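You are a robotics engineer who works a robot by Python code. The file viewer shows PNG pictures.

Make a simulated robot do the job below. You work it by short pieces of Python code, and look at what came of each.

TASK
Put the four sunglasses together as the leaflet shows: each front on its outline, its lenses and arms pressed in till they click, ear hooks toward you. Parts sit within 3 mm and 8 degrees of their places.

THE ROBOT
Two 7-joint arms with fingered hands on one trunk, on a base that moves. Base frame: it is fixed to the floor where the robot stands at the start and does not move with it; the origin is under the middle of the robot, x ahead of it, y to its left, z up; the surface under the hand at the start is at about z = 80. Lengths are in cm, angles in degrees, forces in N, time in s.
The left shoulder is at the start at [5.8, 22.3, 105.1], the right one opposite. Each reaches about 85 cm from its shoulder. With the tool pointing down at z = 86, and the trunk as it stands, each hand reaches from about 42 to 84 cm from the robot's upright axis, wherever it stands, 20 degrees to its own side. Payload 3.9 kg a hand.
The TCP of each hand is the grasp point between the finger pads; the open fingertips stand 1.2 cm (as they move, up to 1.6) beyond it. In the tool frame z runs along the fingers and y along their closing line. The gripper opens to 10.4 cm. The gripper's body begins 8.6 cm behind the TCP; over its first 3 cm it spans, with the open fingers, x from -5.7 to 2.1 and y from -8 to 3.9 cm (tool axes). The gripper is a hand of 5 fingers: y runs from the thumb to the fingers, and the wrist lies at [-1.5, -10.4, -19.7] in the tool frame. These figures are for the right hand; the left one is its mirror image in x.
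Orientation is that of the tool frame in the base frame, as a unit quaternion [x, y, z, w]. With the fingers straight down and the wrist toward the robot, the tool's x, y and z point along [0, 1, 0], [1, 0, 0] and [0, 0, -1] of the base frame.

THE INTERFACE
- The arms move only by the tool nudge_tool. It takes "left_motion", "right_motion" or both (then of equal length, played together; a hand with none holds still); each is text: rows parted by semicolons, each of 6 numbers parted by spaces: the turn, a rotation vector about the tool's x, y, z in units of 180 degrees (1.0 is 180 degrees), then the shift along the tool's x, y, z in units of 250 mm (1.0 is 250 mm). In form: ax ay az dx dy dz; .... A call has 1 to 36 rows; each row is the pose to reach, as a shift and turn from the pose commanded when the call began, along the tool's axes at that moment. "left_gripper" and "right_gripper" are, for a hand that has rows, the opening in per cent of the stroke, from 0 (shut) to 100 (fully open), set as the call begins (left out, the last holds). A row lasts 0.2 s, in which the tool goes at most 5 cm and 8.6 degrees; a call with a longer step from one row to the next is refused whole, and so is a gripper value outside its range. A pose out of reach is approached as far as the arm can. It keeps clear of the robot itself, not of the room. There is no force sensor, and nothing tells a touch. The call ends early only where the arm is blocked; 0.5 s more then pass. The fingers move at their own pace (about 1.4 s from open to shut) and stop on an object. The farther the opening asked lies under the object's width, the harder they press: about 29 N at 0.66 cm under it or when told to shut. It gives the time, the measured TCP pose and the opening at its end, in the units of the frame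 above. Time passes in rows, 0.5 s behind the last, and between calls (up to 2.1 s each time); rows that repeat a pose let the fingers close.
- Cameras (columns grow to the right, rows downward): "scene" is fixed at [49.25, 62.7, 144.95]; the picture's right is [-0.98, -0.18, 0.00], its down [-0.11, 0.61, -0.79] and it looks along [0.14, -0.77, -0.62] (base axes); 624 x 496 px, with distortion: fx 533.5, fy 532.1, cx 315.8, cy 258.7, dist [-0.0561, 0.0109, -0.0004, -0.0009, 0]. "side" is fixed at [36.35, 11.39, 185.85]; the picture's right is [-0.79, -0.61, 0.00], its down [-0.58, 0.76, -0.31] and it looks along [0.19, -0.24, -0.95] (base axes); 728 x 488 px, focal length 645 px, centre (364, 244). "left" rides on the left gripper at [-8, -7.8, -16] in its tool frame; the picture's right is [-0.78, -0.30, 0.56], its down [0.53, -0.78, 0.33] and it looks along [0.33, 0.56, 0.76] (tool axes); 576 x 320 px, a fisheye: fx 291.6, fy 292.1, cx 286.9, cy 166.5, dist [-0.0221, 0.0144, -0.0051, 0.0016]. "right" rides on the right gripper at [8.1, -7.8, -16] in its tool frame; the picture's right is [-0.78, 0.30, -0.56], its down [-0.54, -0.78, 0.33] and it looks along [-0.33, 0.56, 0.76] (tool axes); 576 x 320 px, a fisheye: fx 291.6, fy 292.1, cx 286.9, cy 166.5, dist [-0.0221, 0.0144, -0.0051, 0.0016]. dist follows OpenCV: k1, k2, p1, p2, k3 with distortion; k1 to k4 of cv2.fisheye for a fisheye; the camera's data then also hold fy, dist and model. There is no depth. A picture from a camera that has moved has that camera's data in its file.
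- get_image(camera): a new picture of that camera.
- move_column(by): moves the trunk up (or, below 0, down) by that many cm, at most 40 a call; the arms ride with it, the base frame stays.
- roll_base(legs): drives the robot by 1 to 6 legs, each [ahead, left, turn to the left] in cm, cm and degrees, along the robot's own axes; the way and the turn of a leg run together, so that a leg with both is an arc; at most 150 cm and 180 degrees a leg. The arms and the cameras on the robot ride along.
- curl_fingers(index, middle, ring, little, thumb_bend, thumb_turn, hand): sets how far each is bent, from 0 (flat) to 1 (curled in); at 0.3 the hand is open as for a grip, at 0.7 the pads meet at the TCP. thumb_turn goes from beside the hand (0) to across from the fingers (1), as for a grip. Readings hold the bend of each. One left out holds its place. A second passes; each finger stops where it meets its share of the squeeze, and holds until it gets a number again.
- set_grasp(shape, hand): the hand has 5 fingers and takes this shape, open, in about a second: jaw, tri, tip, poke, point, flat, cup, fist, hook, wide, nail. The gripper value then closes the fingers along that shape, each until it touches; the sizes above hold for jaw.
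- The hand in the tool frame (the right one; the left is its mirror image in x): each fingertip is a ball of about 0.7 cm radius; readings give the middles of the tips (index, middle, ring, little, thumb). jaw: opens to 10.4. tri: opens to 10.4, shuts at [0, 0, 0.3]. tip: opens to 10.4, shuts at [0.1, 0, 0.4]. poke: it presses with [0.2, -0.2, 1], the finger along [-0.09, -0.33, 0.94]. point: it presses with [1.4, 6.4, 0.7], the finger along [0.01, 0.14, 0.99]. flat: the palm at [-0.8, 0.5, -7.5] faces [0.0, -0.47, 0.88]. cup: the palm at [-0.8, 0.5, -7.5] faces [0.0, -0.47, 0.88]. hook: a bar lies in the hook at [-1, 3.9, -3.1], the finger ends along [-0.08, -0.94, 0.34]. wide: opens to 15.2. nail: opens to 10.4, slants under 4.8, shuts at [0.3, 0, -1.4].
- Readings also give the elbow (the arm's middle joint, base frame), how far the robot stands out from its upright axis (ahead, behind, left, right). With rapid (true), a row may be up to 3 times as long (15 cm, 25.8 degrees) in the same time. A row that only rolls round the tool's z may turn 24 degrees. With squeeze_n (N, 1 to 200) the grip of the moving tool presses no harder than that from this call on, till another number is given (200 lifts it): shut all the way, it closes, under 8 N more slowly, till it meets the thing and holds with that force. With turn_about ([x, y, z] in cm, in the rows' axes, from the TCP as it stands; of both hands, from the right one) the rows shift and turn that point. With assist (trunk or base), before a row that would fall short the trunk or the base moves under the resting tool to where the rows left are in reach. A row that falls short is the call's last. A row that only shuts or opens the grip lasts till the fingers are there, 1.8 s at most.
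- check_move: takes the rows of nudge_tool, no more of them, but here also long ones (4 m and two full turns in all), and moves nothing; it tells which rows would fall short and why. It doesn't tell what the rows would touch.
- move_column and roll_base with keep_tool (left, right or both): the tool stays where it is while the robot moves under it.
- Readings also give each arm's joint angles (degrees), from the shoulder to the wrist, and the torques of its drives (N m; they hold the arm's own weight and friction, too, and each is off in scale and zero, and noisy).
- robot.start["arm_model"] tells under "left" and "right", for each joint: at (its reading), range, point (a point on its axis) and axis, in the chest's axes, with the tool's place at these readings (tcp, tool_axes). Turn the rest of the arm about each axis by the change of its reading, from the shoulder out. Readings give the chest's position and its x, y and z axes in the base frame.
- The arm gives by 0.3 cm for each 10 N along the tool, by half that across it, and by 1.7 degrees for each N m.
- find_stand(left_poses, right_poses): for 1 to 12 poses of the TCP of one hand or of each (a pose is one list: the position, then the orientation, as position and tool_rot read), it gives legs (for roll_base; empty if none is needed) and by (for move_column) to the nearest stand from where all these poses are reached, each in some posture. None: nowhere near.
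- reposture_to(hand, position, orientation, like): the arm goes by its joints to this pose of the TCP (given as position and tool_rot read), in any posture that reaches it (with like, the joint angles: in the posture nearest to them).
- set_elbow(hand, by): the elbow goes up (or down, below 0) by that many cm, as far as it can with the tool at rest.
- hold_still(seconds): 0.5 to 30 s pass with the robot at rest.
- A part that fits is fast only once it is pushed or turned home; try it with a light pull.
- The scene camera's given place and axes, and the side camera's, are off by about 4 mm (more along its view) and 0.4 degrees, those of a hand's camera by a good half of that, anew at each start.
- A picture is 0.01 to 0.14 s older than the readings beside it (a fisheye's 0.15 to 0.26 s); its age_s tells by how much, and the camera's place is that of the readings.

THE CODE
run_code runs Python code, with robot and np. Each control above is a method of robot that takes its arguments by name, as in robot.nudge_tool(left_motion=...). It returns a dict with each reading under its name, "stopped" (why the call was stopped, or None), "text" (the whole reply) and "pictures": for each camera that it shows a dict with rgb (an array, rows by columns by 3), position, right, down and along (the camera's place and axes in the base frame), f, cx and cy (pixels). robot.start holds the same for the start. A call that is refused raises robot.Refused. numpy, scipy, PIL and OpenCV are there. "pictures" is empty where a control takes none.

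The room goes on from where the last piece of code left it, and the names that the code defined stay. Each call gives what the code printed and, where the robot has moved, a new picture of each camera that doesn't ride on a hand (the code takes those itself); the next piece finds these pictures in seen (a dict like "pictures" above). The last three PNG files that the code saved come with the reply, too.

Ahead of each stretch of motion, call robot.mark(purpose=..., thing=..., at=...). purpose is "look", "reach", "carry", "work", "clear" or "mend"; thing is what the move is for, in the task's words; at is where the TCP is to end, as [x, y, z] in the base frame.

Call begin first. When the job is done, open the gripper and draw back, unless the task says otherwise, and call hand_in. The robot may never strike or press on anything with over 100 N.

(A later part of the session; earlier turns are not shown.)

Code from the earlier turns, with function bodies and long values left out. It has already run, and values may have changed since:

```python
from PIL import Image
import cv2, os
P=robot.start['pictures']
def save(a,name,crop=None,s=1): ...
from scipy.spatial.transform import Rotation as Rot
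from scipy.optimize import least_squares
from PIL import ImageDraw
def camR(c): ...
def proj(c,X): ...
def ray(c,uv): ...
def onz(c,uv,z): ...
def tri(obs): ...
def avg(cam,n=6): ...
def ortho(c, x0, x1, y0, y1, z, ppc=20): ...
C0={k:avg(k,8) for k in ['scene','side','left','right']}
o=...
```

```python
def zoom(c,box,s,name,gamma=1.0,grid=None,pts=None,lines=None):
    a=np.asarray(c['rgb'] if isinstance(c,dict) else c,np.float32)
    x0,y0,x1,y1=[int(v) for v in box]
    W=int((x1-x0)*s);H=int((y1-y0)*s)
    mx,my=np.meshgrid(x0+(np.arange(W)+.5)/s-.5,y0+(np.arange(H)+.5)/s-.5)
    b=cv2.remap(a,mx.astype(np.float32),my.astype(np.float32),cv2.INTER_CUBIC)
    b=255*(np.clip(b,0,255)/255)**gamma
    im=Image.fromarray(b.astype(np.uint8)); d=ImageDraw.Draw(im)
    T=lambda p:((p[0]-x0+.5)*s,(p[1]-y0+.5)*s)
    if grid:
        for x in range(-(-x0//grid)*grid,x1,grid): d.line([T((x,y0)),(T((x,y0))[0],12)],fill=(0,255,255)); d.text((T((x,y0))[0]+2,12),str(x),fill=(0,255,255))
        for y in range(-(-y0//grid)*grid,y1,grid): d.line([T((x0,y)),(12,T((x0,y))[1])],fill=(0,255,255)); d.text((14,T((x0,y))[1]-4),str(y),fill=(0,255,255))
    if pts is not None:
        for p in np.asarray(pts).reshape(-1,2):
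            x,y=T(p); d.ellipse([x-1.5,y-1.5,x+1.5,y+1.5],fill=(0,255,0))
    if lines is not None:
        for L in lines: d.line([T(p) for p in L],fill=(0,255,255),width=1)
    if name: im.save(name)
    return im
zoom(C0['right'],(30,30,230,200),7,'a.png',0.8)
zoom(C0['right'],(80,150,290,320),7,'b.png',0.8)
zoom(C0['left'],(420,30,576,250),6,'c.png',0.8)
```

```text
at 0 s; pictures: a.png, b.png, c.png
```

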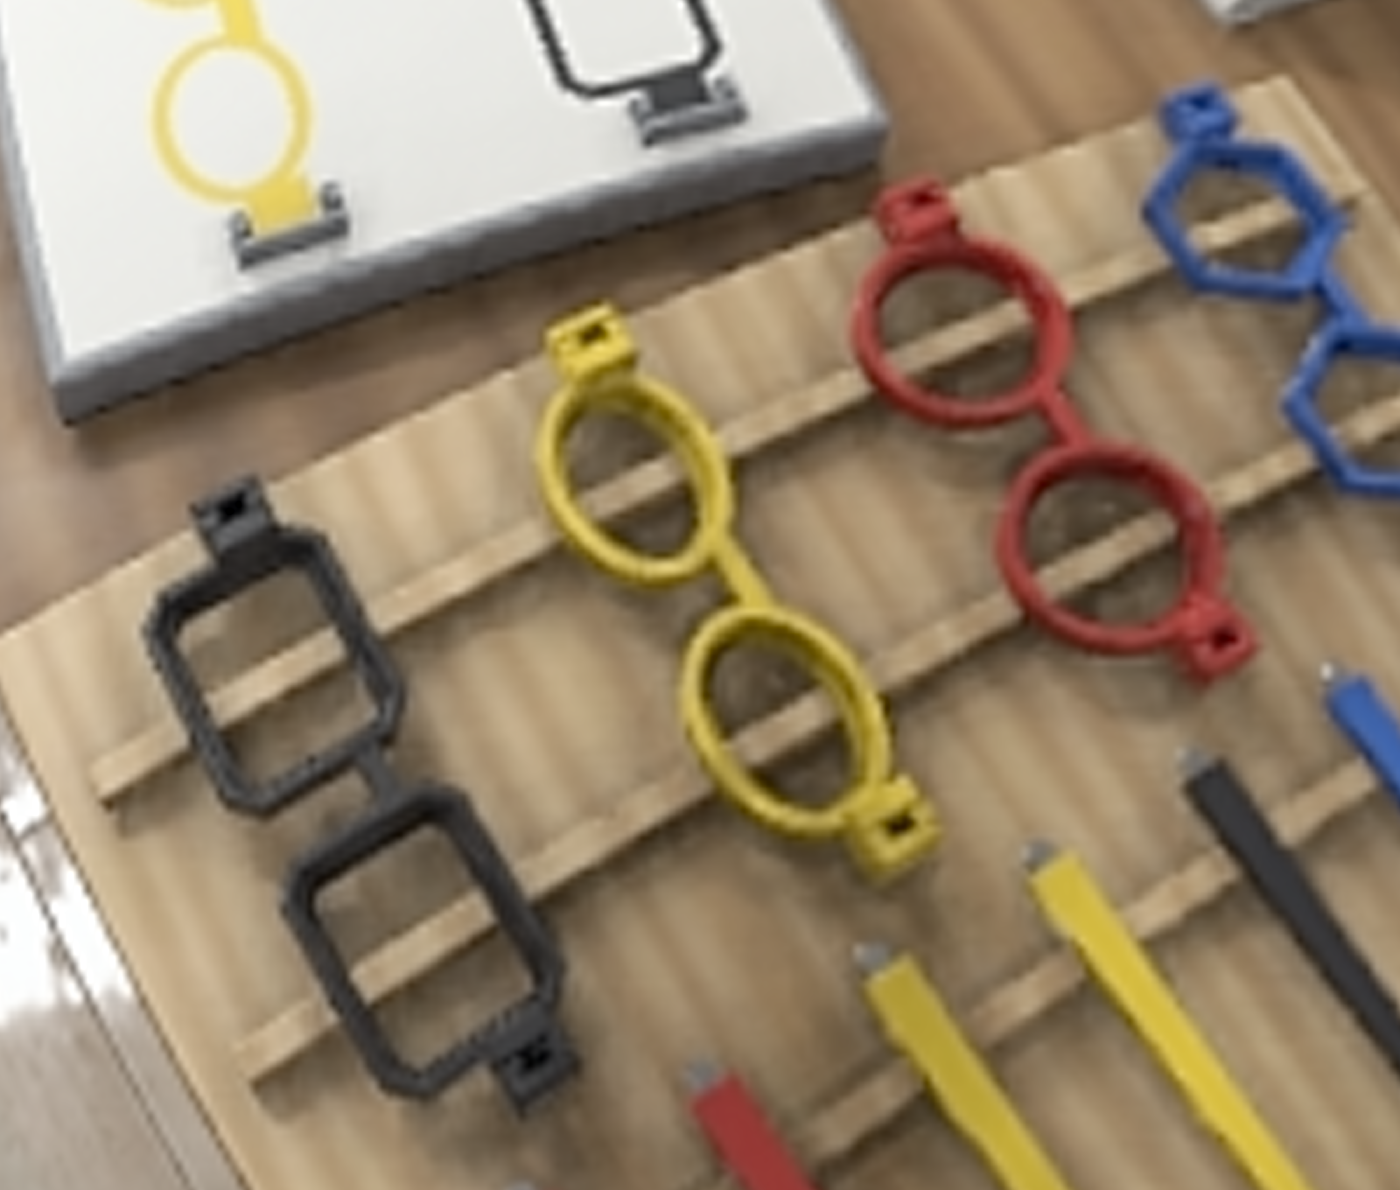

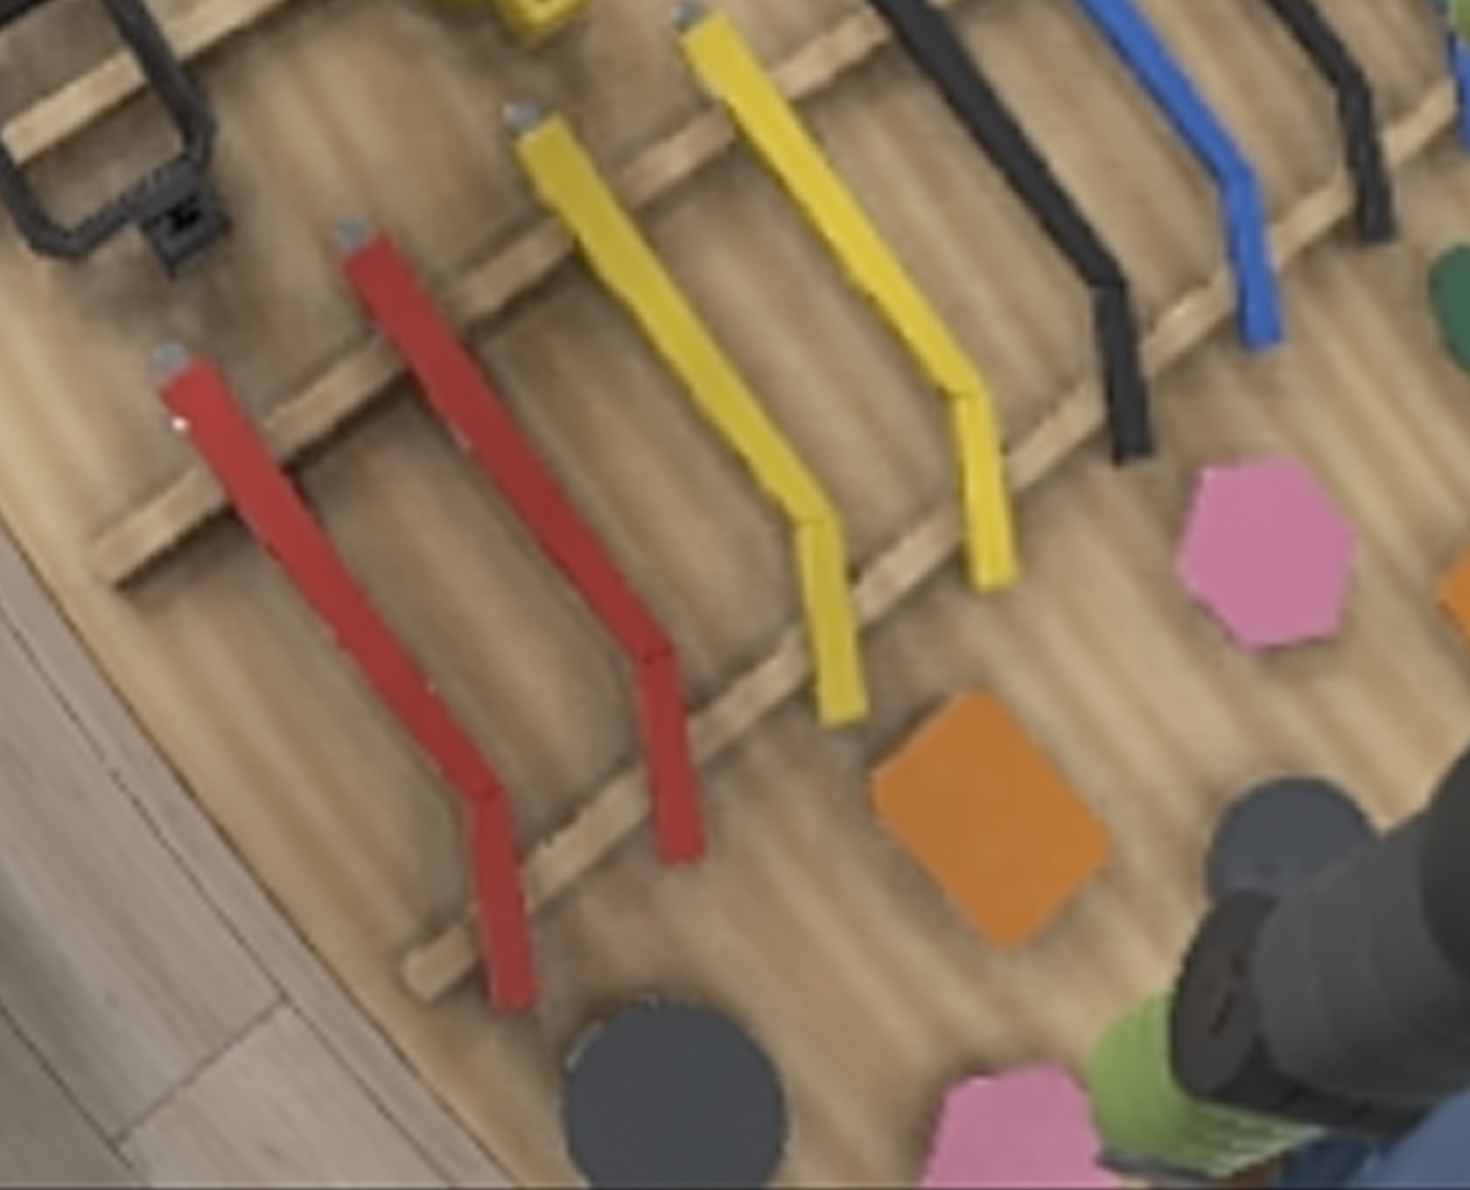

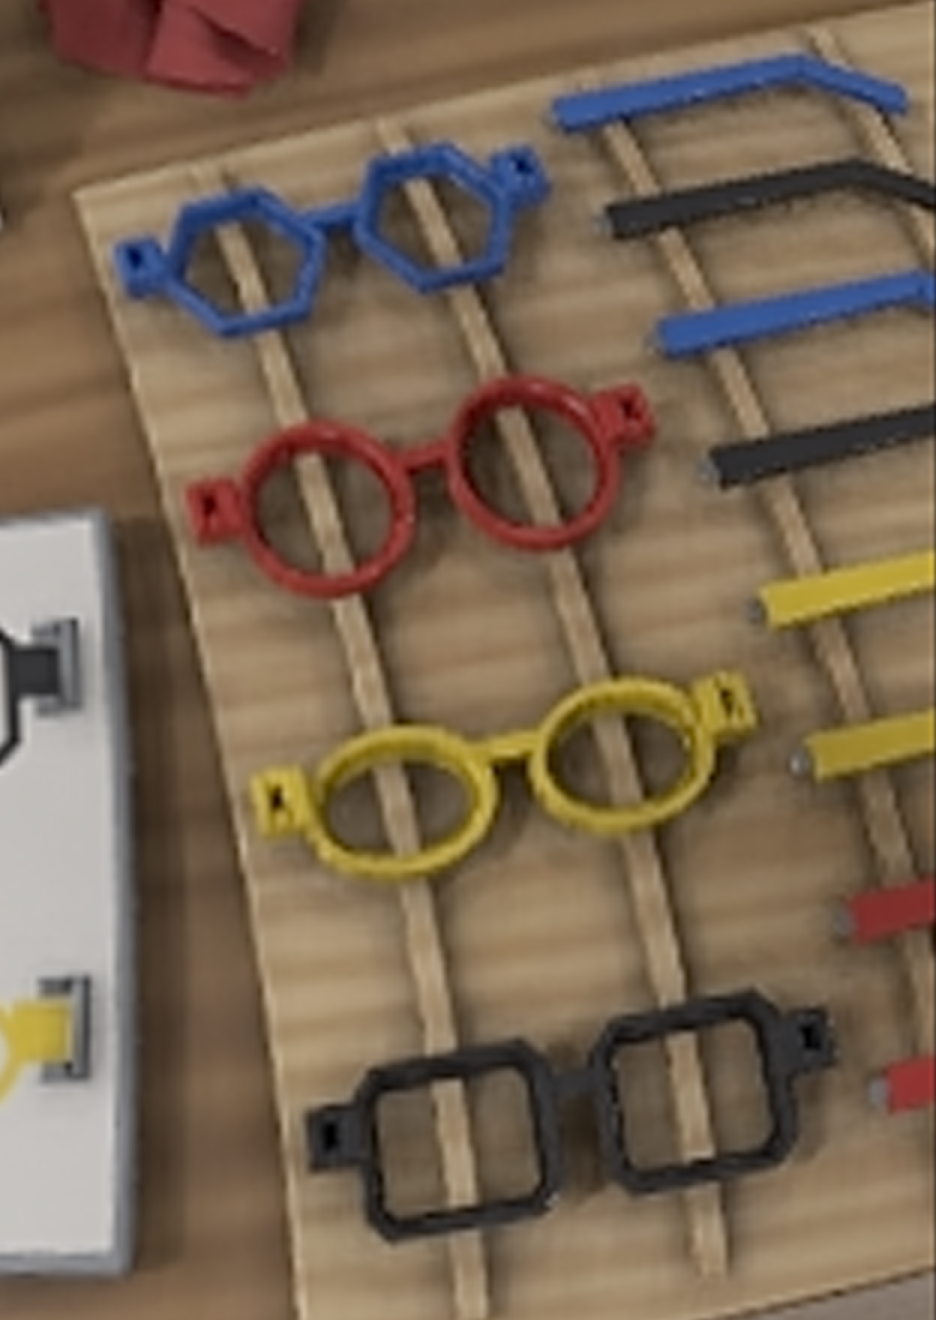

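```python
def adj(c,p):
    # p: 3 shift (cm) + 3 rot (deg) in the camera's own axes
    R=camR(c); u,_,vt=np.linalg.svd(R); R=u@vt
    c2=dict(c); c2['position']=np.asarray(c['position'])+np.asarray(p[:3])@R
    R2=Rot.from_rotvec(np.radians(p[3:6])).as_matrix().T@R
    c2['right'],c2['down'],c2['along']=R2
    return c2
def sample(img,uv):
    from scipy.ndimage import map_coordinates
    uv=np.asarray(uv); sh=uv.shape[:-1]; uv=uv.reshape(-1,2)
    return np.stack([map_coordinates(img[...,k],[uv[:,1],uv[:,0]],order=1,mode='nearest') for k in range(3)],-1).reshape(sh+(3,))
def blob(c,X,R=3.2,ppc=20):
    # centroid of the region of the colour at X, on the plane z=X[2]
    X=np.array(X,float)
    for it in range(2):
        o=ortho(c,X[0]-R,X[0]+R,X[1]-R,X[1]+R,X[2],ppc); n=o.shape[0]
        col=np.median(o[n//2-8:n//2+8,n//2-8:n//2+8].reshape(-1,3),0)
        d=np.linalg.norm(o-col,axis=2)
        ang=np.linspace(0,2*np.pi,120,endpoint=False); rr=np.arange(10,R*ppc-1,.25)
        from scipy.ndimage import map_coordinates
        pts=[]
        for a in ang:
            pr=map_coordinates(d,[(n-1)/2+rr*np.sin(a),(o.shape[1]-1)/2+rr*np.cos(a)],order=1)
            i0=np.argmax(pr>28)
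            if pr[i0]<=28: continue
            j=i0
            while j+1<len(pr) and pr[j+1]>pr[j] and j-i0<32: j+=1
            h=pr[j]/2; k=np.argmax(pr>h); r=rr[k]
            pts.append([X[0]-r*np.sin(a)/ppc,X[1]-r*np.cos(a)/ppc])
        pts=np.array(pts); M=cv2.moments((pts-X[:2]).astype(np.float32))
        X[:2]+=np.array([M['m10'],M['m01']])/M['m00']
    return X,abs(M['m00']),pts
def s2w(px,py,z): # pixel in the first side top view -> world
    X=np.array([80-py/14,35-px/14,81]); return onz(C0['side'],proj(C0['side'],X),z)
F0={'pRL':s2w(361,126,82.5),'pRR':s2w(443,174,82.5),'pKL':s2w(577,252,82.5),'pKR':s2w(658,300,82.5),
'pBL':s2w(286,252,82.5),'pBR':s2w(368,300,82.5),'pYL':s2w(499,378,82.5),'pYR':s2w(581,426,82.5),
'g1':s2w(1252,407,83.2),'p1':s2w(1203,523,83.2),'o1':s2w(1153,640,83.2),'k1':s2w(1102,757,83.2),
'g2':onz(C0['side'],(532,70.5),83.2),'o2':s2w(1300,495,83.2),'k2':s2w(1251,614,83.2),'p2':s2w(1201,731,83.2)}
vis={'scene':['pRL','pRR','pKL','pKR','pBL','pBR','pYL','pYR','p1','o1','o2','k2','p2'],
'side':['pRL','pRR','pKL','pKR','pBL','pBR','g1','p1','o1','k1','g2','k2','p2'],
'left':['pRR','pKL','pKR','pBL','pBR','pYL','pYR'],
'right':['pKR','pYL','pYR','g1','p1','o1']}
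OBS=[]
for k,names in vis.items():
    for n in names:
        X,A,pts=blob(C0[k],F0[n]); OBS.append((k,C0[k],n,proj(C0[k],X)))
        print(k,n,np.round(X,2),round(A,2),len(pts))
```

```text
scene pRL [70.37  8.57 82.5 ] 16.1 120
scene pRR [67.02  2.74 82.5 ] 16.21 120
scene pKL [61.55 -6.85 82.5 ] 16.49 120
scene pKR [ 58.16 -12.7   82.5 ] 16.59 120
scene pBL [61.36 13.84 82.5 ] 14.49 120
scene pBR [57.99  7.95 82.5 ] 14.71 120
scene pYL [52.54 -1.54 82.5 ] 10.74 120
scene pYR [49.16 -7.43 82.5 ] 10.63 120
scene p1 [ 42.41 -51.13  83.2 ] 14.16 120
scene o1 [ 34.69 -46.79  83.2 ] 8.43 95
scene o2 [ 44.45 -58.06  83.2 ] 14.62 117
scene k2 [ 35.98 -54.73  83.2 ] 16.25 117
scene p2 [ 27.67 -51.09  83.2 ] 13.46 120
side pRL [70.49  9.23 82.5 ] 14.35 120
side pRR [67.03  3.45 82.5 ] 14.3 120
side pKL [61.53 -5.9  82.5 ] 14.0 120
side pKR [ 58.16 -11.72  82.5 ] 14.04 120
side pBL [61.53 14.45 82.5 ] 12.74 120
side pBR [58.13  8.67 82.5 ] 12.7 120
side g1 [ 50.52 -53.1   83.2 ] 11.13 120
side p1 [ 42.4  -49.64  83.2 ] 14.19 120
side o1 [ 34.27 -46.1   83.2 ] 15.94 120
side k1 [ 26.1  -42.52  83.2 ] 16.15 118
side g2 [ 52.34 -59.99  83.2 ] 11.27 120
side k2 [ 36.04 -52.99  83.2 ] 15.72 120
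side p2 [ 27.89 -49.5   83.2 ] 14.39 120
left pRR [67.1   2.67 82.5 ] 14.9 120
left pKL [61.6  -6.56 82.5 ] 15.79 120
left pKR [ 58.33 -12.26  82.5 ] 14.98 120
left pBL [61.61 13.55 82.5 ] 12.53 120
left pBR [58.29  7.81 82.5 ] 13.17 120
left pYL [52.81 -1.39 82.5 ] 10.48 120
left pYR [49.47 -7.12 82.5 ] 10.56 120
right pKR [ 57.8  -12.35  82.5 ] 14.62 120
right pYL [52.37 -1.35 82.5 ] 9.99 120
right pYR [49.   -7.05 82.5 ] 10.45 120
right g1 [ 49.69 -53.54  83.2 ] 11.26 120
right p1 [ 41.77 -50.05  83.2 ] 13.58 120
right o1 [ 33.78 -46.61  83.2 ] 15.34 120
at 0 s; pictures: none, as the robot has not moved
```

```python
OBS=[o for o in OBS if not (o[0]=='scene' and o[2] in('o1','o2'))]
names=list(F0); cams=['scene','side','left','right']
SIG={'scene':[.3,.3,.6,.3,.3,.3],'side':[.3,.3,.6,.3,.3,.3],'left':[.17,.17,.3,.2,.2,.2],'right':[.17,.17,.3,.2,.2,.2]}
def unpack(x):
    cp={k:x[6*i:6*i+6] for i,k in enumerate(cams)}; zp,zl=x[24:26]
    pts={n:np.r_[x[26+2*i:28+2*i],zp if len(n)==3 else zl] for i,n in enumerate(names)}
    return cp,pts
def res(x):
    cp,pts=unpack(x); r=[cp[k]/SIG[k] for k in cams]
    for k,c,n,uv in OBS: r.append((proj(adj(c,cp[k]),pts[n])-uv)/.2)
    return np.concatenate(r)
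x0=np.r_[np.zeros(24),82.5,83.2,np.concatenate([F0[n][:2] for n in names])]
s=least_squares(res,x0,loss='soft_l1'); CP,PT=unpack(s.x)
cov=np.linalg.inv(s.jac.T@s.jac); print('sd',np.round(np.sqrt(np.diag(cov))[24:30],2))
for k in cams: print(k,np.round(CP[k],2))
for n in names: print(n,np.round(PT[n],2))
print(np.round(s.fun[24:].reshape(-1,2)*.2,2).T)
for a,b in [('pRL','pKR'),('pBL','pYR'),('pRL','pBL'),('pKR','pYR'),('pRL','pRR'),('pKL','pKR'),('pBL','pBR'),('pYL','pYR')]:
    d=PT[a]-PT[b]; print(a,b,round(np.linalg.norm(d),2),round(np.degrees(np.arctan2(d[1],d[0])),2))
def orthoF(c,cen,ang,hu,hv,z,ppc=30):
    # top view in a turned frame: up = u (angle ang), left = v
    u=np.array([np.cos(np.radians(ang)),np.sin(np.radians(ang)),0]); v=np.array([-u[1],u[0],0])
    us=hu-(np.arange(int(2*hu*ppc))+.5)/ppc; vs=hv-(np.arange(int(2*hv*ppc))+.5)/ppc
    U,V=np.meshgrid(us,vs,indexing='ij'); X=np.array([cen[0],cen[1],z])+U[...,None]*u+V[...,None]*v
    uv=proj(c,X).astype(np.float32)
    return np.clip(cv2.remap(np.asarray(c['rgb'],np.float32),uv[...,0],uv[...,1],cv2.INTER_CUBIC),0,255)
def gridimg(a,hu,hv,ppc,step=1,gamma=.8):
    im=Image.fromarray((255*(a/255)**gamma).astype(np.uint8)); d=ImageDraw.Draw(im,'RGBA')
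    for k in np.arange(-int(hu/step)*step,hu+1e-6,step):
        y=(hu-k)*ppc-.5; d.line([(0,y),(im.width,y)],fill=(0,255,255,110 if abs(k)<1e-6 else 45)); d.text((1,y-10),'%g'%k,fill=(0,255,255))
    for k in np.arange(-int(hv/step)*step,hv+1e-6,step):
        x=(hv-k)*ppc-.5; d.line([(x,0),(x,im.height)],fill=(0,255,255,110 if abs(k)<1e-6 else 45)); d.text((x+2,1),'%g'%k,fill=(0,255,255))
    return im
CC={k:adj(C0[k],CP[k]) for k in cams}
pc=np.mean([PT[n] for n in names[:8]],0); print(pc)
gridimg(orthoF(CC['scene'],pc,-30,12,20,pc[2],36),12,20,36).save('a.png')
gridimg(orthoF(CC['right'],(48,-35),-22,21,26,83.2,28),21,26,28).save('b.png')
gridimg(orthoF(CC['side'],(48,-35),-22,21,26,83.2,28),21,26,28).save('c.png')
```

```text
Traceback (most recent call last):
  File "code6", line 15, in <module>
    cov=np.linalg.inv(s.jac.T@s.jac); print('sd',np.round(np.sqrt(np.diag(cov))[24:30],2))
numpy.linalg.LinAlgError: Singular matrix
at 0 s; pictures: none, as the robot has not moved
```

```python
def res2(x): return np.r_[res(x),(x[24:]-x0[24:])/5]
s=least_squares(res2,x0,loss='soft_l1'); CP,PT=unpack(s.x)
cov=np.linalg.inv(s.jac.T@s.jac); print('sd',np.round(np.sqrt(np.diag(cov))[24:30],2))
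for k in cams: print(k,np.round(CP[k],2))
for n in names: print(n,np.round(PT[n],2))
print(np.round(res(s.x)[24:].reshape(-1,2)*.2,2).T)
for a,b in [('pRL','pKR'),('pBL','pYR'),('pRL','pBL'),('pKR','pYR'),('pRL','pRR'),('pKL','pKR'),('pBL','pBR'),('pYL','pYR')]:
    d=PT[a]-PT[b]; print(a,b,round(np.linalg.norm(d),2),round(np.degrees(np.arctan2(d[1],d[0])),2))
def orthoF(c,cen,ang,hu,hv,z,ppc=30):
    u=np.array([np.cos(np.radians(ang)),np.sin(np.radians(ang)),0]); v=np.array([-u[1],u[0],0])
    us=hu-(np.arange(int(2*hu*ppc))+.5)/ppc; vs=hv-(np.arange(int(2*hv*ppc))+.5)/ppc
    U,V=np.meshgrid(us,vs,indexing='ij'); X=np.array([cen[0],cen[1],z])+U[...,None]*u+V[...,None]*v
    uv=proj(c,X).astype(np.float32)
    return np.clip(cv2.remap(np.asarray(c['rgb'],np.float32),uv[...,0],uv[...,1],cv2.INTER_CUBIC),0,255)
def gridimg(a,hu,hv,ppc,step=1,gamma=.8):
    im=Image.fromarray((255*(a/255)**gamma).astype(np.uint8)); d=ImageDraw.Draw(im,'RGBA')
    for k in np.arange(-int(hu/step)*step,hu+1e-6,step):
        y=(hu-k)*ppc-.5; d.line([(0,y),(im.width,y)],fill=(0,255,255,110 if abs(k)<1e-6 else 45)); d.text((1,y-10),'%g'%k,fill=(0,255,255))
    for k in np.arange(-int(hv/step)*step,hv+1e-6,step):
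        x=(hv-k)*ppc-.5; d.line([(x,0),(x,im.height)],fill=(0,255,255,110 if abs(k)<1e-6 else 45)); d.text((x+2,1),'%g'%k,fill=(0,255,255))
    return im
CC={k:adj(C0[k],CP[k]) for k in cams}
pc=np.mean([PT[n] for n in names[:8]],0); print(pc)
gridimg(orthoF(CC['scene'],pc,-30,12,20,pc[2],36),12,20,36).save('a.png')
gridimg(orthoF(CC['right'],(48,-35),-22,21,26,83.2,28),21,26,28).save('b.png')
gridimg(orthoF(CC['side'],(48,-35),-22,21,26,83.2,28),21,26,28).save('c.png')
```

```text
sd [0.33 0.4  0.3  0.22 0.29 0.2 ]
scene [-0.19 -0.06  0.31 -0.48 -0.    0.32]
side [-0.04  0.    0.18  0.14  0.15  0.01]
left [-0.04  0.14 -0.26 -0.19 -0.    0.05]
right [ 0.03  0.    0.19  0.09  0.13 -0.21]
pRL [70.63  8.8  81.88]
pRR [67.2   3.01 81.88]
pKL [61.66 -6.39 81.88]
pKR [ 58.29 -12.21  81.88]
pBL [61.63 14.07 81.88]
pBR [58.23  8.25 81.88]
pYL [52.72 -1.13 81.88]
pYR [49.33 -6.93 81.88]
g1 [ 50.63 -54.27  82.03]
p1 [ 42.44 -50.72  82.03]
o1 [ 34.2  -47.16  82.03]
k1 [ 25.94 -43.51  82.03]
g2 [ 52.48 -61.25  82.03]
o2 [ 44.47 -56.41  82.03]
k2 [ 35.99 -54.15  82.03]
p2 [ 27.74 -50.58  82.03]
[[-0.13  0.13  0.19  0.02 -0.09 -0.1   0.05  0.02  0.01  0.04 -0.11  0.15
  -0.13 -0.04 -0.21  0.06  0.06  0.08 -0.12  0.06 -0.   -0.   -0.01  0.04
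  -0.02 -0.01  0.27  0.01 -0.   -0.02 -0.15 -0.01 -0.05  0.06 -0.02  0.08
  -0.05]
 [ 0.04 -0.04  0.18 -0.08 -0.05  0.03 -0.02 -0.04  0.    0.11 -0.08  0.03
  -0.07 -0.04  0.05  0.09 -0.07 -0.02  0.08 -0.06  0.    0.   -0.06  0.08
   0.04 -0.15  0.03  0.01  0.16 -0.08  0.01 -0.06 -0.03  0.13 -0.07  0.08
  -0.04]]
pRL pKR 24.36 59.57
pBL pYR 24.34 59.63
pRL pBL 10.42 -30.36
pKR pYR 10.4 -30.49
pRL pRR 6.73 59.37
pKL pKR 6.72 59.92
pBL pBR 6.74 59.71
pYL pYR 6.72 59.68
[59.96130187  0.93275308 81.87802176]
at 0 s; pictures: a.png, b.png, c.png
```

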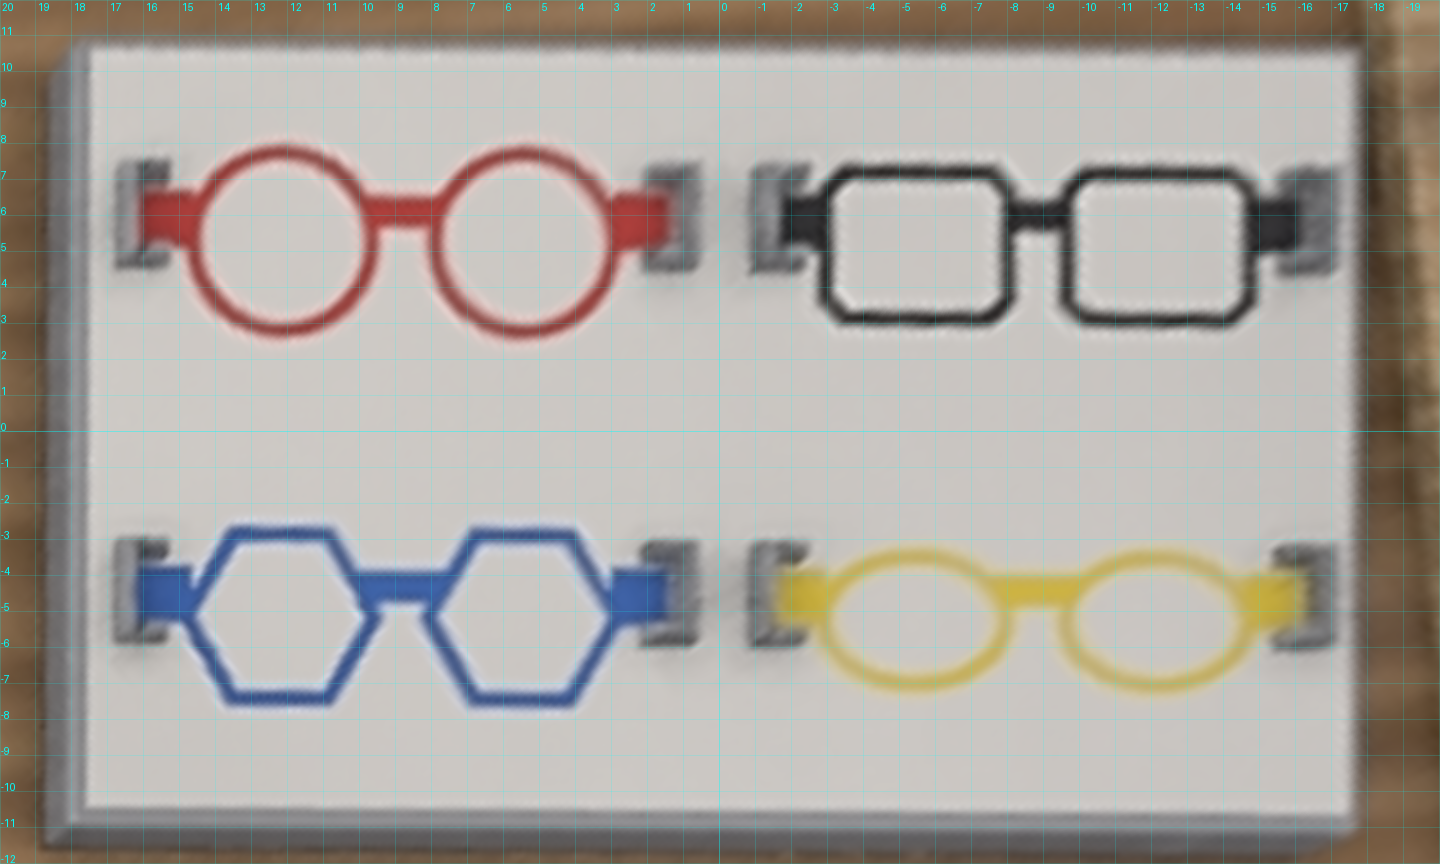

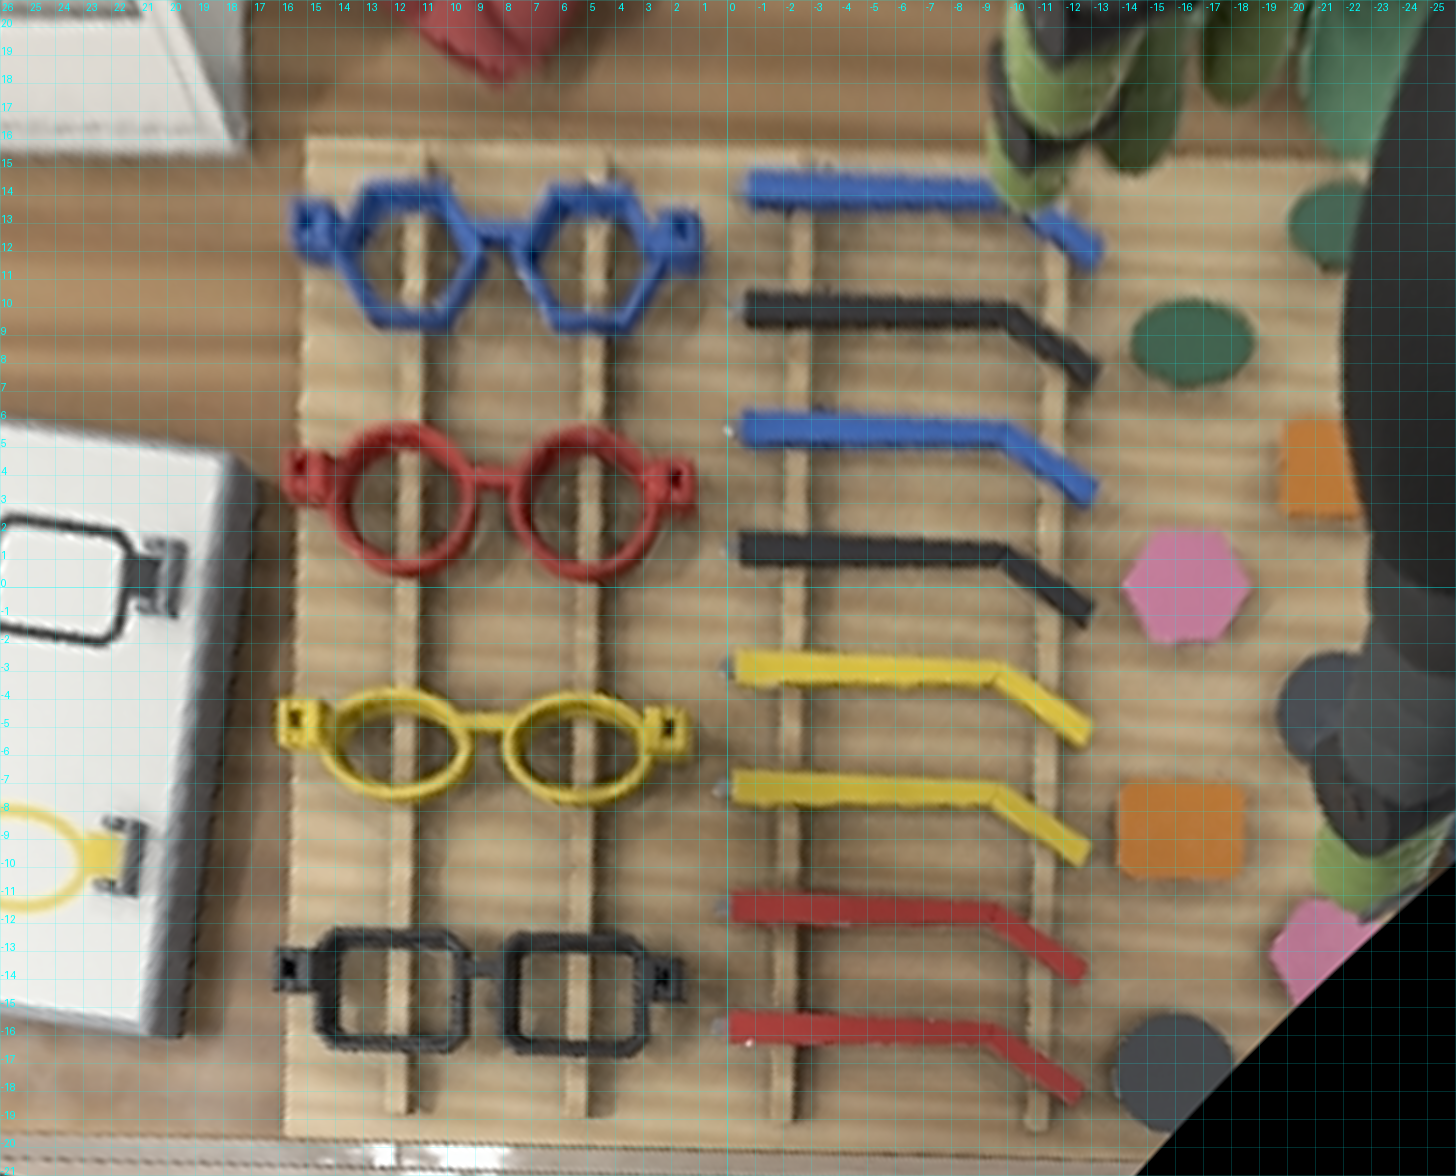

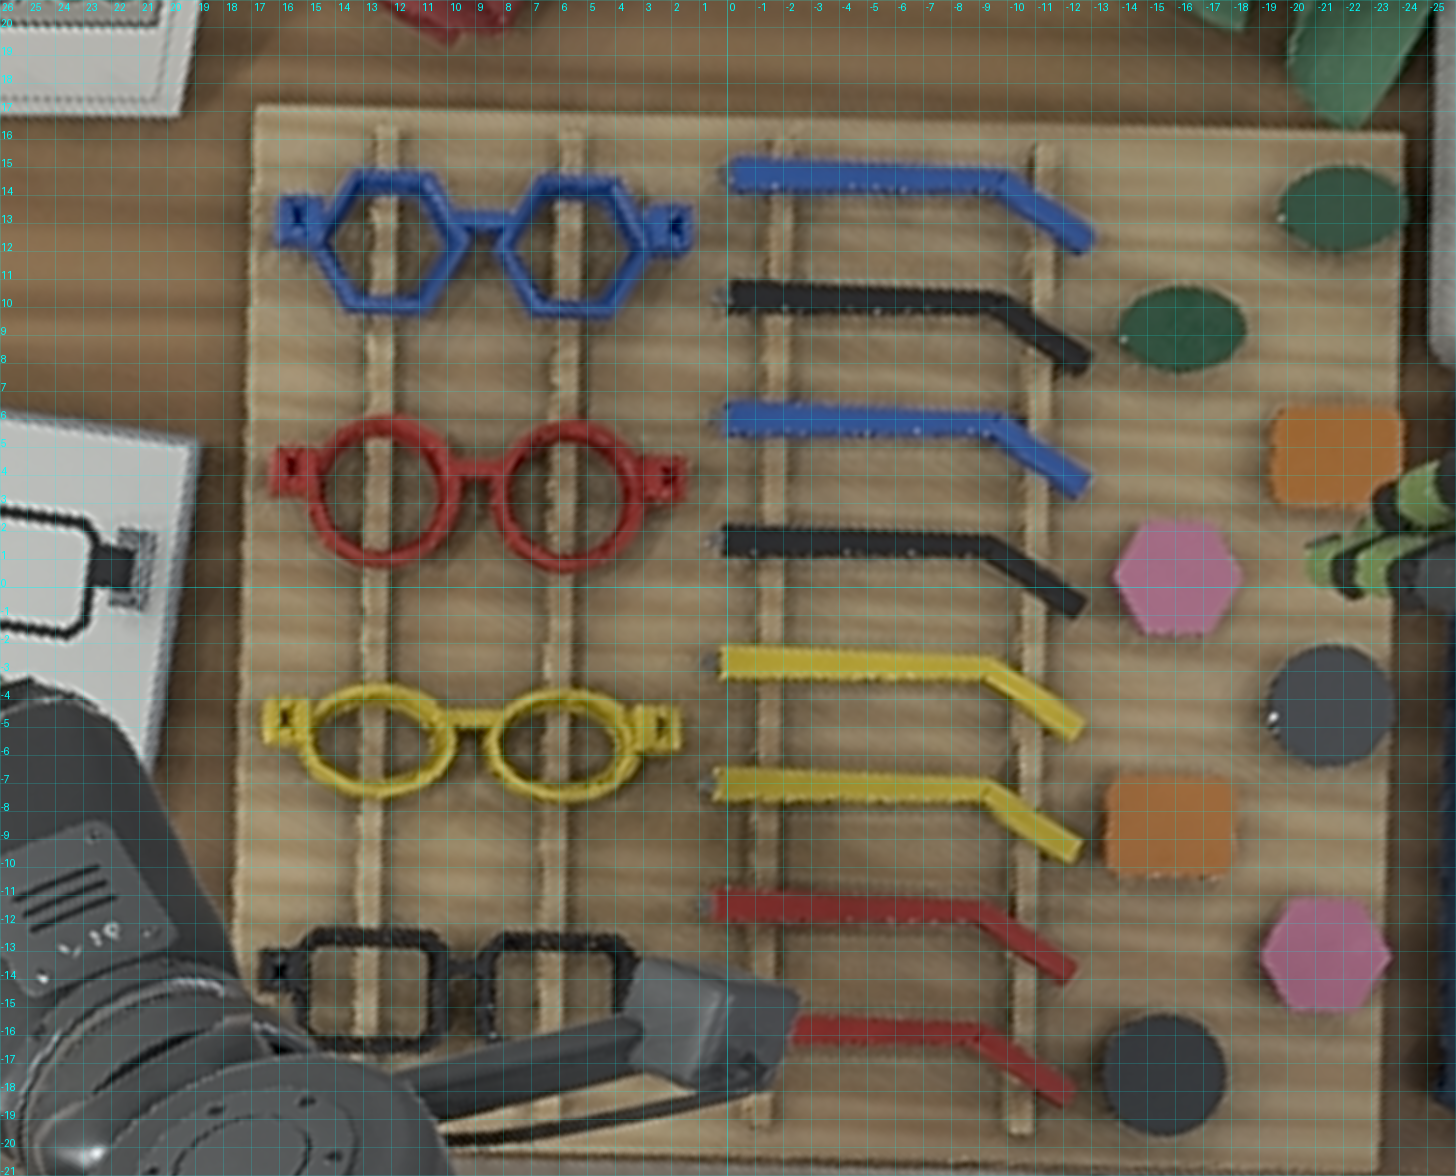

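```python
AM=robot.start['arm_model']
def fk_chest(h,q,full=False):
    m=AM[h]; R=np.eye(3); t=np.zeros(3); pts=[]; axs=[]
    for i in range(7):
        a=np.array(m['axis'][i]); a/=np.linalg.norm(a); p=np.array(m['point'][i])
        pts.append(R@p+t); axs.append(R@a)
        Ri=Rot.from_rotvec(a*np.radians(q[i]-m['at'][i])).as_matrix()
        t=R@(p-Ri@p)+t; R=R@Ri
    Rt=Rot.from_matrix(np.array(m['tool_axes']).T).as_matrix()
    P_=R@np.array(m['tcp'])+t
    return (P_,R@Rt,np.array(pts),np.array(axs)) if full else (P_,R@Rt)
def chest_of(r): return np.array(r['chest position']),Rot.from_matrix(np.array(r['chest axes']).T).as_matrix()
def ik(h,P_,R,chest,q0,iters=80):
    cp,cR=chest; Pc=cR.T@(np.asarray(P_)-cp); Rc=cR.T@R
    rg=np.array(AM[h]['range']); mid=rg.mean(1); half=(rg[:,1]-rg[:,0])/2; q=np.array(q0,float)
    for it in range(iters):
        p,r,pts,axs=fk_chest(h,q,True)
        e=np.r_[Pc-p,20*Rot.from_matrix(Rc@r.T).as_rotvec()]
        J=np.r_[np.cross(axs,p-pts).T,20*axs.T]
        Ji=J.T@np.linalg.inv(J@J.T+1.0*np.eye(6))
        n=np.linalg.norm(e); dq=np.degrees(Ji@(e*min(1,10/max(n,1e-9))))
        x=(q-mid)/half; g=-x**5*8
        if it<iters-10: dq+=(np.eye(7)-np.linalg.pinv(J)@J)@g
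        q=np.clip(q+dq,rg[:,0],rg[:,1])
    p,r,pts,axs=fk_chest(h,q,True)
    err=np.linalg.norm(np.r_[Pc-p,20*Rot.from_matrix(Rc@r.T).as_rotvec()])
    return q,err,np.min(half-abs(q-mid)),pts@cR.T+cp
def frame(ang): 
    a=np.radians(ang); return np.array([[np.cos(a),-np.sin(a),0],[np.sin(a),np.cos(a),0],[0,0,1]])
RD=np.array([[0,1,0],[1,0,0],[0,0,-1.]]).T
def toolR(ang,lean=0,pitch=0):
    # lean>0: the wrist leans to the left; pitch>0: the wrist leans toward the robot
    return frame(ang)@Rot.from_euler('x',-lean,degrees=True).as_matrix()@Rot.from_euler('y',-pitch,degrees=True).as_matrix()@RD
print(toolR(0,45)[:,2],toolR(0,0,20)[:,2])
AP=-30.4; AB=-23.4
def PL(u,v,z): return np.r_[pc[:2],0]+frame(AP)@np.array([u,v,z])
def BD(u,v,z): return np.array([48,-35,0])+frame(-22)@np.array([u,v,z])
def pose(P_,R): return list(np.round(P_,2))+list(np.round(Rot.from_matrix(R).as_quat(),4))
Rposes=[(BD(13,9,82.5),toolR(AB)),(BD(-14,9,82.5),toolR(AB)),(BD(13.4,-22,82.5),toolR(AB)),(BD(-17.4,-15.6,82.5),toolR(AB)),(BD(-13,-21.5,82.5),toolR(AB)),(PL(5.2,12.2,83),toolR(AP)),(PL(-5.2,12.2,83),toolR(AP)),(PL(-5.2,-12.2,83),toolR(AP)),(PL(5.2,12.2,92),toolR(AP))]
def Lposes(al): return [(BD(14.5,-5,82.3),toolR(AB,-al)),(BD(-15.8,-4.5,82.3),toolR(AB,-al)),(PL(5.9,15.4,88),toolR(AP,90-al)),(PL(5.9,-15.4,88),toolR(AP,90-al)),(PL(-4.5,15.4,88),toolR(AP,90-al)),(PL(-4.5,-15.4,88),toolR(AP,90-al))]
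f=lambda L:[[float(x) for x in pose(*p)] for p in L]
print(robot.find_stand(right_poses=f(Rposes))['text'])
for al in (15,30,45):
    print(al,robot.find_stand(left_poses=f(Lposes(al)))['text'])
    print(al,robot.find_stand(left_poses=f(Lposes(al)),right_poses=f(Rposes))['text'])
```

```text
[ 0.         -0.70710678 -0.70710678] [ 0.34202014  0.         -0.93969262]
legs: [[30.0, 7.5, 0.0]]
by: 20.0
15 legs: [[22.5, -7.5, 0.0], [0.0, 0.0, -60.0]]
by: 10.0
15 legs: None
by: None
30 legs: [[7.5, -7.5, 0.0], [0.0, 0.0, -60.0]]
by: 0.0
30 legs: None
by: None
45 legs: [[15.0, -15.0, 0.0], [0.0, 0.0, -60.0]]
by: 10.0
45 legs: None
by: None
at 0 s; pictures: scene, side
```

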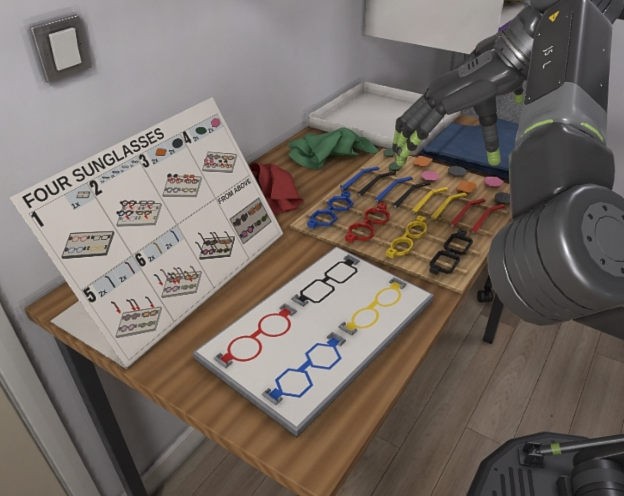

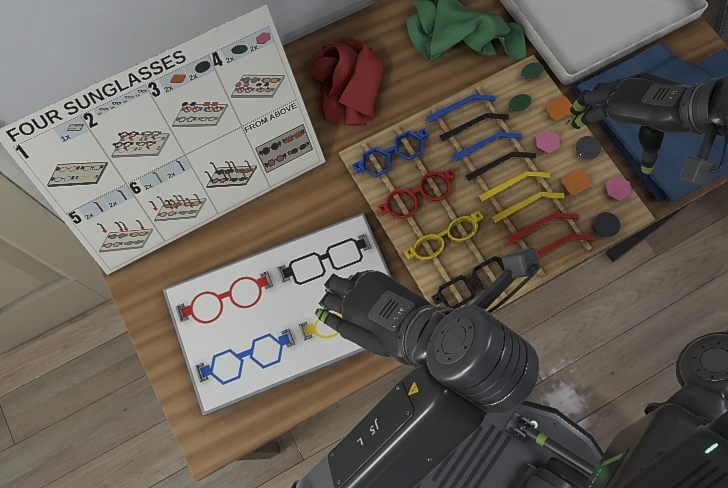

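```python
import time
def rodr(a,t):
    K=np.array([[0,-a[2],a[1]],[a[2],0,-a[0]],[-a[1],a[0],0]])
    return np.eye(3)+np.sin(t)[:,None,None]*K+(1-np.cos(t))[:,None,None]*(K@K)
def fkB(h,Q):
    m=AM[h]; n=len(Q); R=np.tile(np.eye(3),(n,1,1)); t=np.zeros((n,3)); pts=[]; axs=[]
    for i in range(7):
        a=np.array(m['axis'][i]); a/=np.linalg.norm(a); p=np.array(m['point'][i])
        pts.append(R@p+t); axs.append(R@a)
        Ri=rodr(a,np.radians(Q[:,i]-m['at'][i]))
        t=np.einsum('nij,nj->ni',R,p-Ri@p)+t; R=R@Ri
    Rt=Rot.from_matrix(np.array(m['tool_axes']).T).as_matrix()
    return R@np.array(m['tcp'])+t,R@Rt,np.stack(pts,1),np.stack(axs,1)
def ikB(h,Pc,Rc,Q0,iters=70):
    rg=np.array(AM[h]['range']); mid=rg.mean(1); half=(rg[:,1]-rg[:,0])/2; Q=np.array(Q0,float)
    for it in range(iters+1):
        p,r,pts,axs=fkB(h,Q)
        e=np.c_[Pc-p,20*Rot.from_matrix(Rc@r.transpose(0,2,1)).as_rotvec()]
        n=np.linalg.norm(e,axis=1)
        if it==iters: break
        J=np.concatenate([np.cross(axs,p[:,None]-pts),20*axs],2).transpose(0,2,1)
        Ji=J.transpose(0,2,1)@np.linalg.inv(J@J.transpose(0,2,1)+2.0*np.eye(6))
        dq=np.degrees(np.einsum('nij,nj->ni',Ji,e*np.minimum(1,10/np.maximum(n,1e-9))[:,None]))
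        if it<iters-10:
            g=-((Q-mid)/half)**5*10; dq+=g-np.einsum('nij,nj->ni',Ji@J,g)
        Q=np.clip(Q+dq,rg[:,0],rg[:,1])
    return Q,n,np.min(half-abs(Q-mid),1),pts
CH0=chest_of(robot.start)
def chest_at(b,dz=0):
    F=frame(b[2]); return np.array([b[0],b[1],dz])+F@(CH0[0]-np.array([-.23,-.38,0])),F@CH0[1]
SEED={'left':[60,50,-30,80,60,-60,40],'right':[60,50,-30,80,60,-60,40]}
def evalstands(h,poses,stands):
    Pc=[];Rc=[]
    for b in stands:
        cp,cR=chest_at(b[:3],b[3])
        for P_,R in poses: Pc.append(cR.T@(P_-cp)); Rc.append(cR.T@R)
    Q,e,m,pts=ikB(h,np.array(Pc),np.array(Rc),np.tile(SEED[h],(len(Pc),1)))
    sc=np.where(e>.2,-e,m).reshape(len(stands),-1)
    return sc,Q.reshape(len(stands),-1,7)
def stand(u,v,hd,dz=0): return (*(frame(-23)@np.array([u,v,0]))[:2],hd,dz)
ST=[(u,v,hd,dz) for u in(-5,0,5,10,15) for v in (-20,-10,0,10,20,30) for hd in(-60,-45,-30,-15,0,15) for dz in (0,10)]
t0=time.time()
sc,Q=evalstands('right',Rposes,[stand(*s_) for s_ in ST]); print(time.time()-t0)
for i in np.argsort(-sc.min(1))[:12]: print('R',ST[i],np.round(sc[i]))
for al in (15,30,45):
    sc,Q=evalstands('left',Lposes(al),[stand(*s_) for s_ in ST])
    for i in np.argsort(-sc.min(1))[:8]: print('L',al,ST[i],np.round(sc[i]))
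```

```text
3.685882568359375
R (-5, 10, 0, 10) [51.  8. 36. 21. 32. 15. 21. 17. 19.]
R (0, 20, -15, 0) [44.  3.  5. 28. 37. 20. 21. 17. 20.]
R (-5, 0, 15, 10) [48.  3. 53.  8. 19.  5. 23. 13. 21.]
R (0, 20, 0, 10) [57.  2. 23. 21. 29. 24. 15. 10. 23.]
R (-5, 10, 0, 0) [42.  2. 44. 15. 22. 19. 22. 19. 18.]
R (10, 20, -30, 10) [48.  1. 40. 25. 41.  4.  4. 12.  5.]
R (5, 20, -30, 0) [44.  4. 10. 26. 43.  2.  3. 20.  1.]
R (-5, 10, 15, 10) [58.  1. 30. 10. 17. 27. 17. 16. 23.]
R (5, 20, -15, 10) [50.  1. 38. 27. 37. 21. 16. 13. 23.]
R (15, 30, -30, 10) [50.  1. 14. 38. 37. 19.  7.  0. 23.]
R (0, 10, 0, 10) [48. -0. 57. 15. 26. 21. 18. 12. 24.]
R (5, 10, -15, 10) [44.  1. 62. 11. 25. -1.  2. 11.  2.]
L 15 (5, 0, -45, 10) [20. 14. 23. 37. 22. 21.]
L 15 (5, 10, -60, 10) [24. 14. 15. 27. 21. 13.]
L 15 (0, 0, -45, 0) [12. 19. 23. 36. 23. 17.]
L 15 (10, -10, -30, 0) [24. 11. 14. 33. 14. 17.]
L 15 (10, 0, -45, 10) [25. 11. 24. 28. 20. 12.]
L 15 (5, 0, -45, 0) [24. 16. 25. 26. 21.  9.]
L 15 (10, -10, -45, 0) [21. 17. 10. 26.  8. 14.]
L 15 (10, 10, -60, 10) [23. 13. 29. 19. 16.  7.]
L 30 (5, -10, -45, 0) [17. 17. 16. 30. 14. 14.]
L 30 (5, -10, -60, 0) [14. 17. 11. 18. 20. 13.]
L 30 (5, 0, -60, 10) [18. 13. 19. 25. 17. 11.]
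L 30 (10, -10, -60, 0) [13. 17. 18. 15. 18. 10.]
L 30 (0, 0, -60, 0) [19. 14. 22. 25. 27.  8.]
L 30 (10, -10, -45, 0) [16. 13. 17. 21. 21.  7.]
L 30 (15, -10, -45, 10) [13.  6. 18. 22. 19. 12.]
L 30 (5, -10, -30, 0) [ 6.  7. 18. 38. 21. 19.]
L 45 (0, -10, -45, 0) [14. 10. 24. 35. 32. 16.]
L 45 (5, -10, -60, 10) [10. 11. 26. 27. 12. 14.]
L 45 (5, -10, -45, 0) [11. 10. 25. 24. 27.  8.]
L 45 (5, -10, -45, 10) [20.  8. 29. 30. 25. 14.]
L 45 (0, -10, -60, 0) [11. 11. 22. 17. 28.  7.]
L 45 (10, -10, -60, 10) [ 8. 11. 20. 19.  6.  9.]
L 45 (10, -10, -45, 10) [10.  5. 28. 21. 17.  8.]
L 45 (15, -20, -45, 0) [11.  7. 15. 13. 11.  4.]
at 0 s; pictures: none, as the robot has not moved
```

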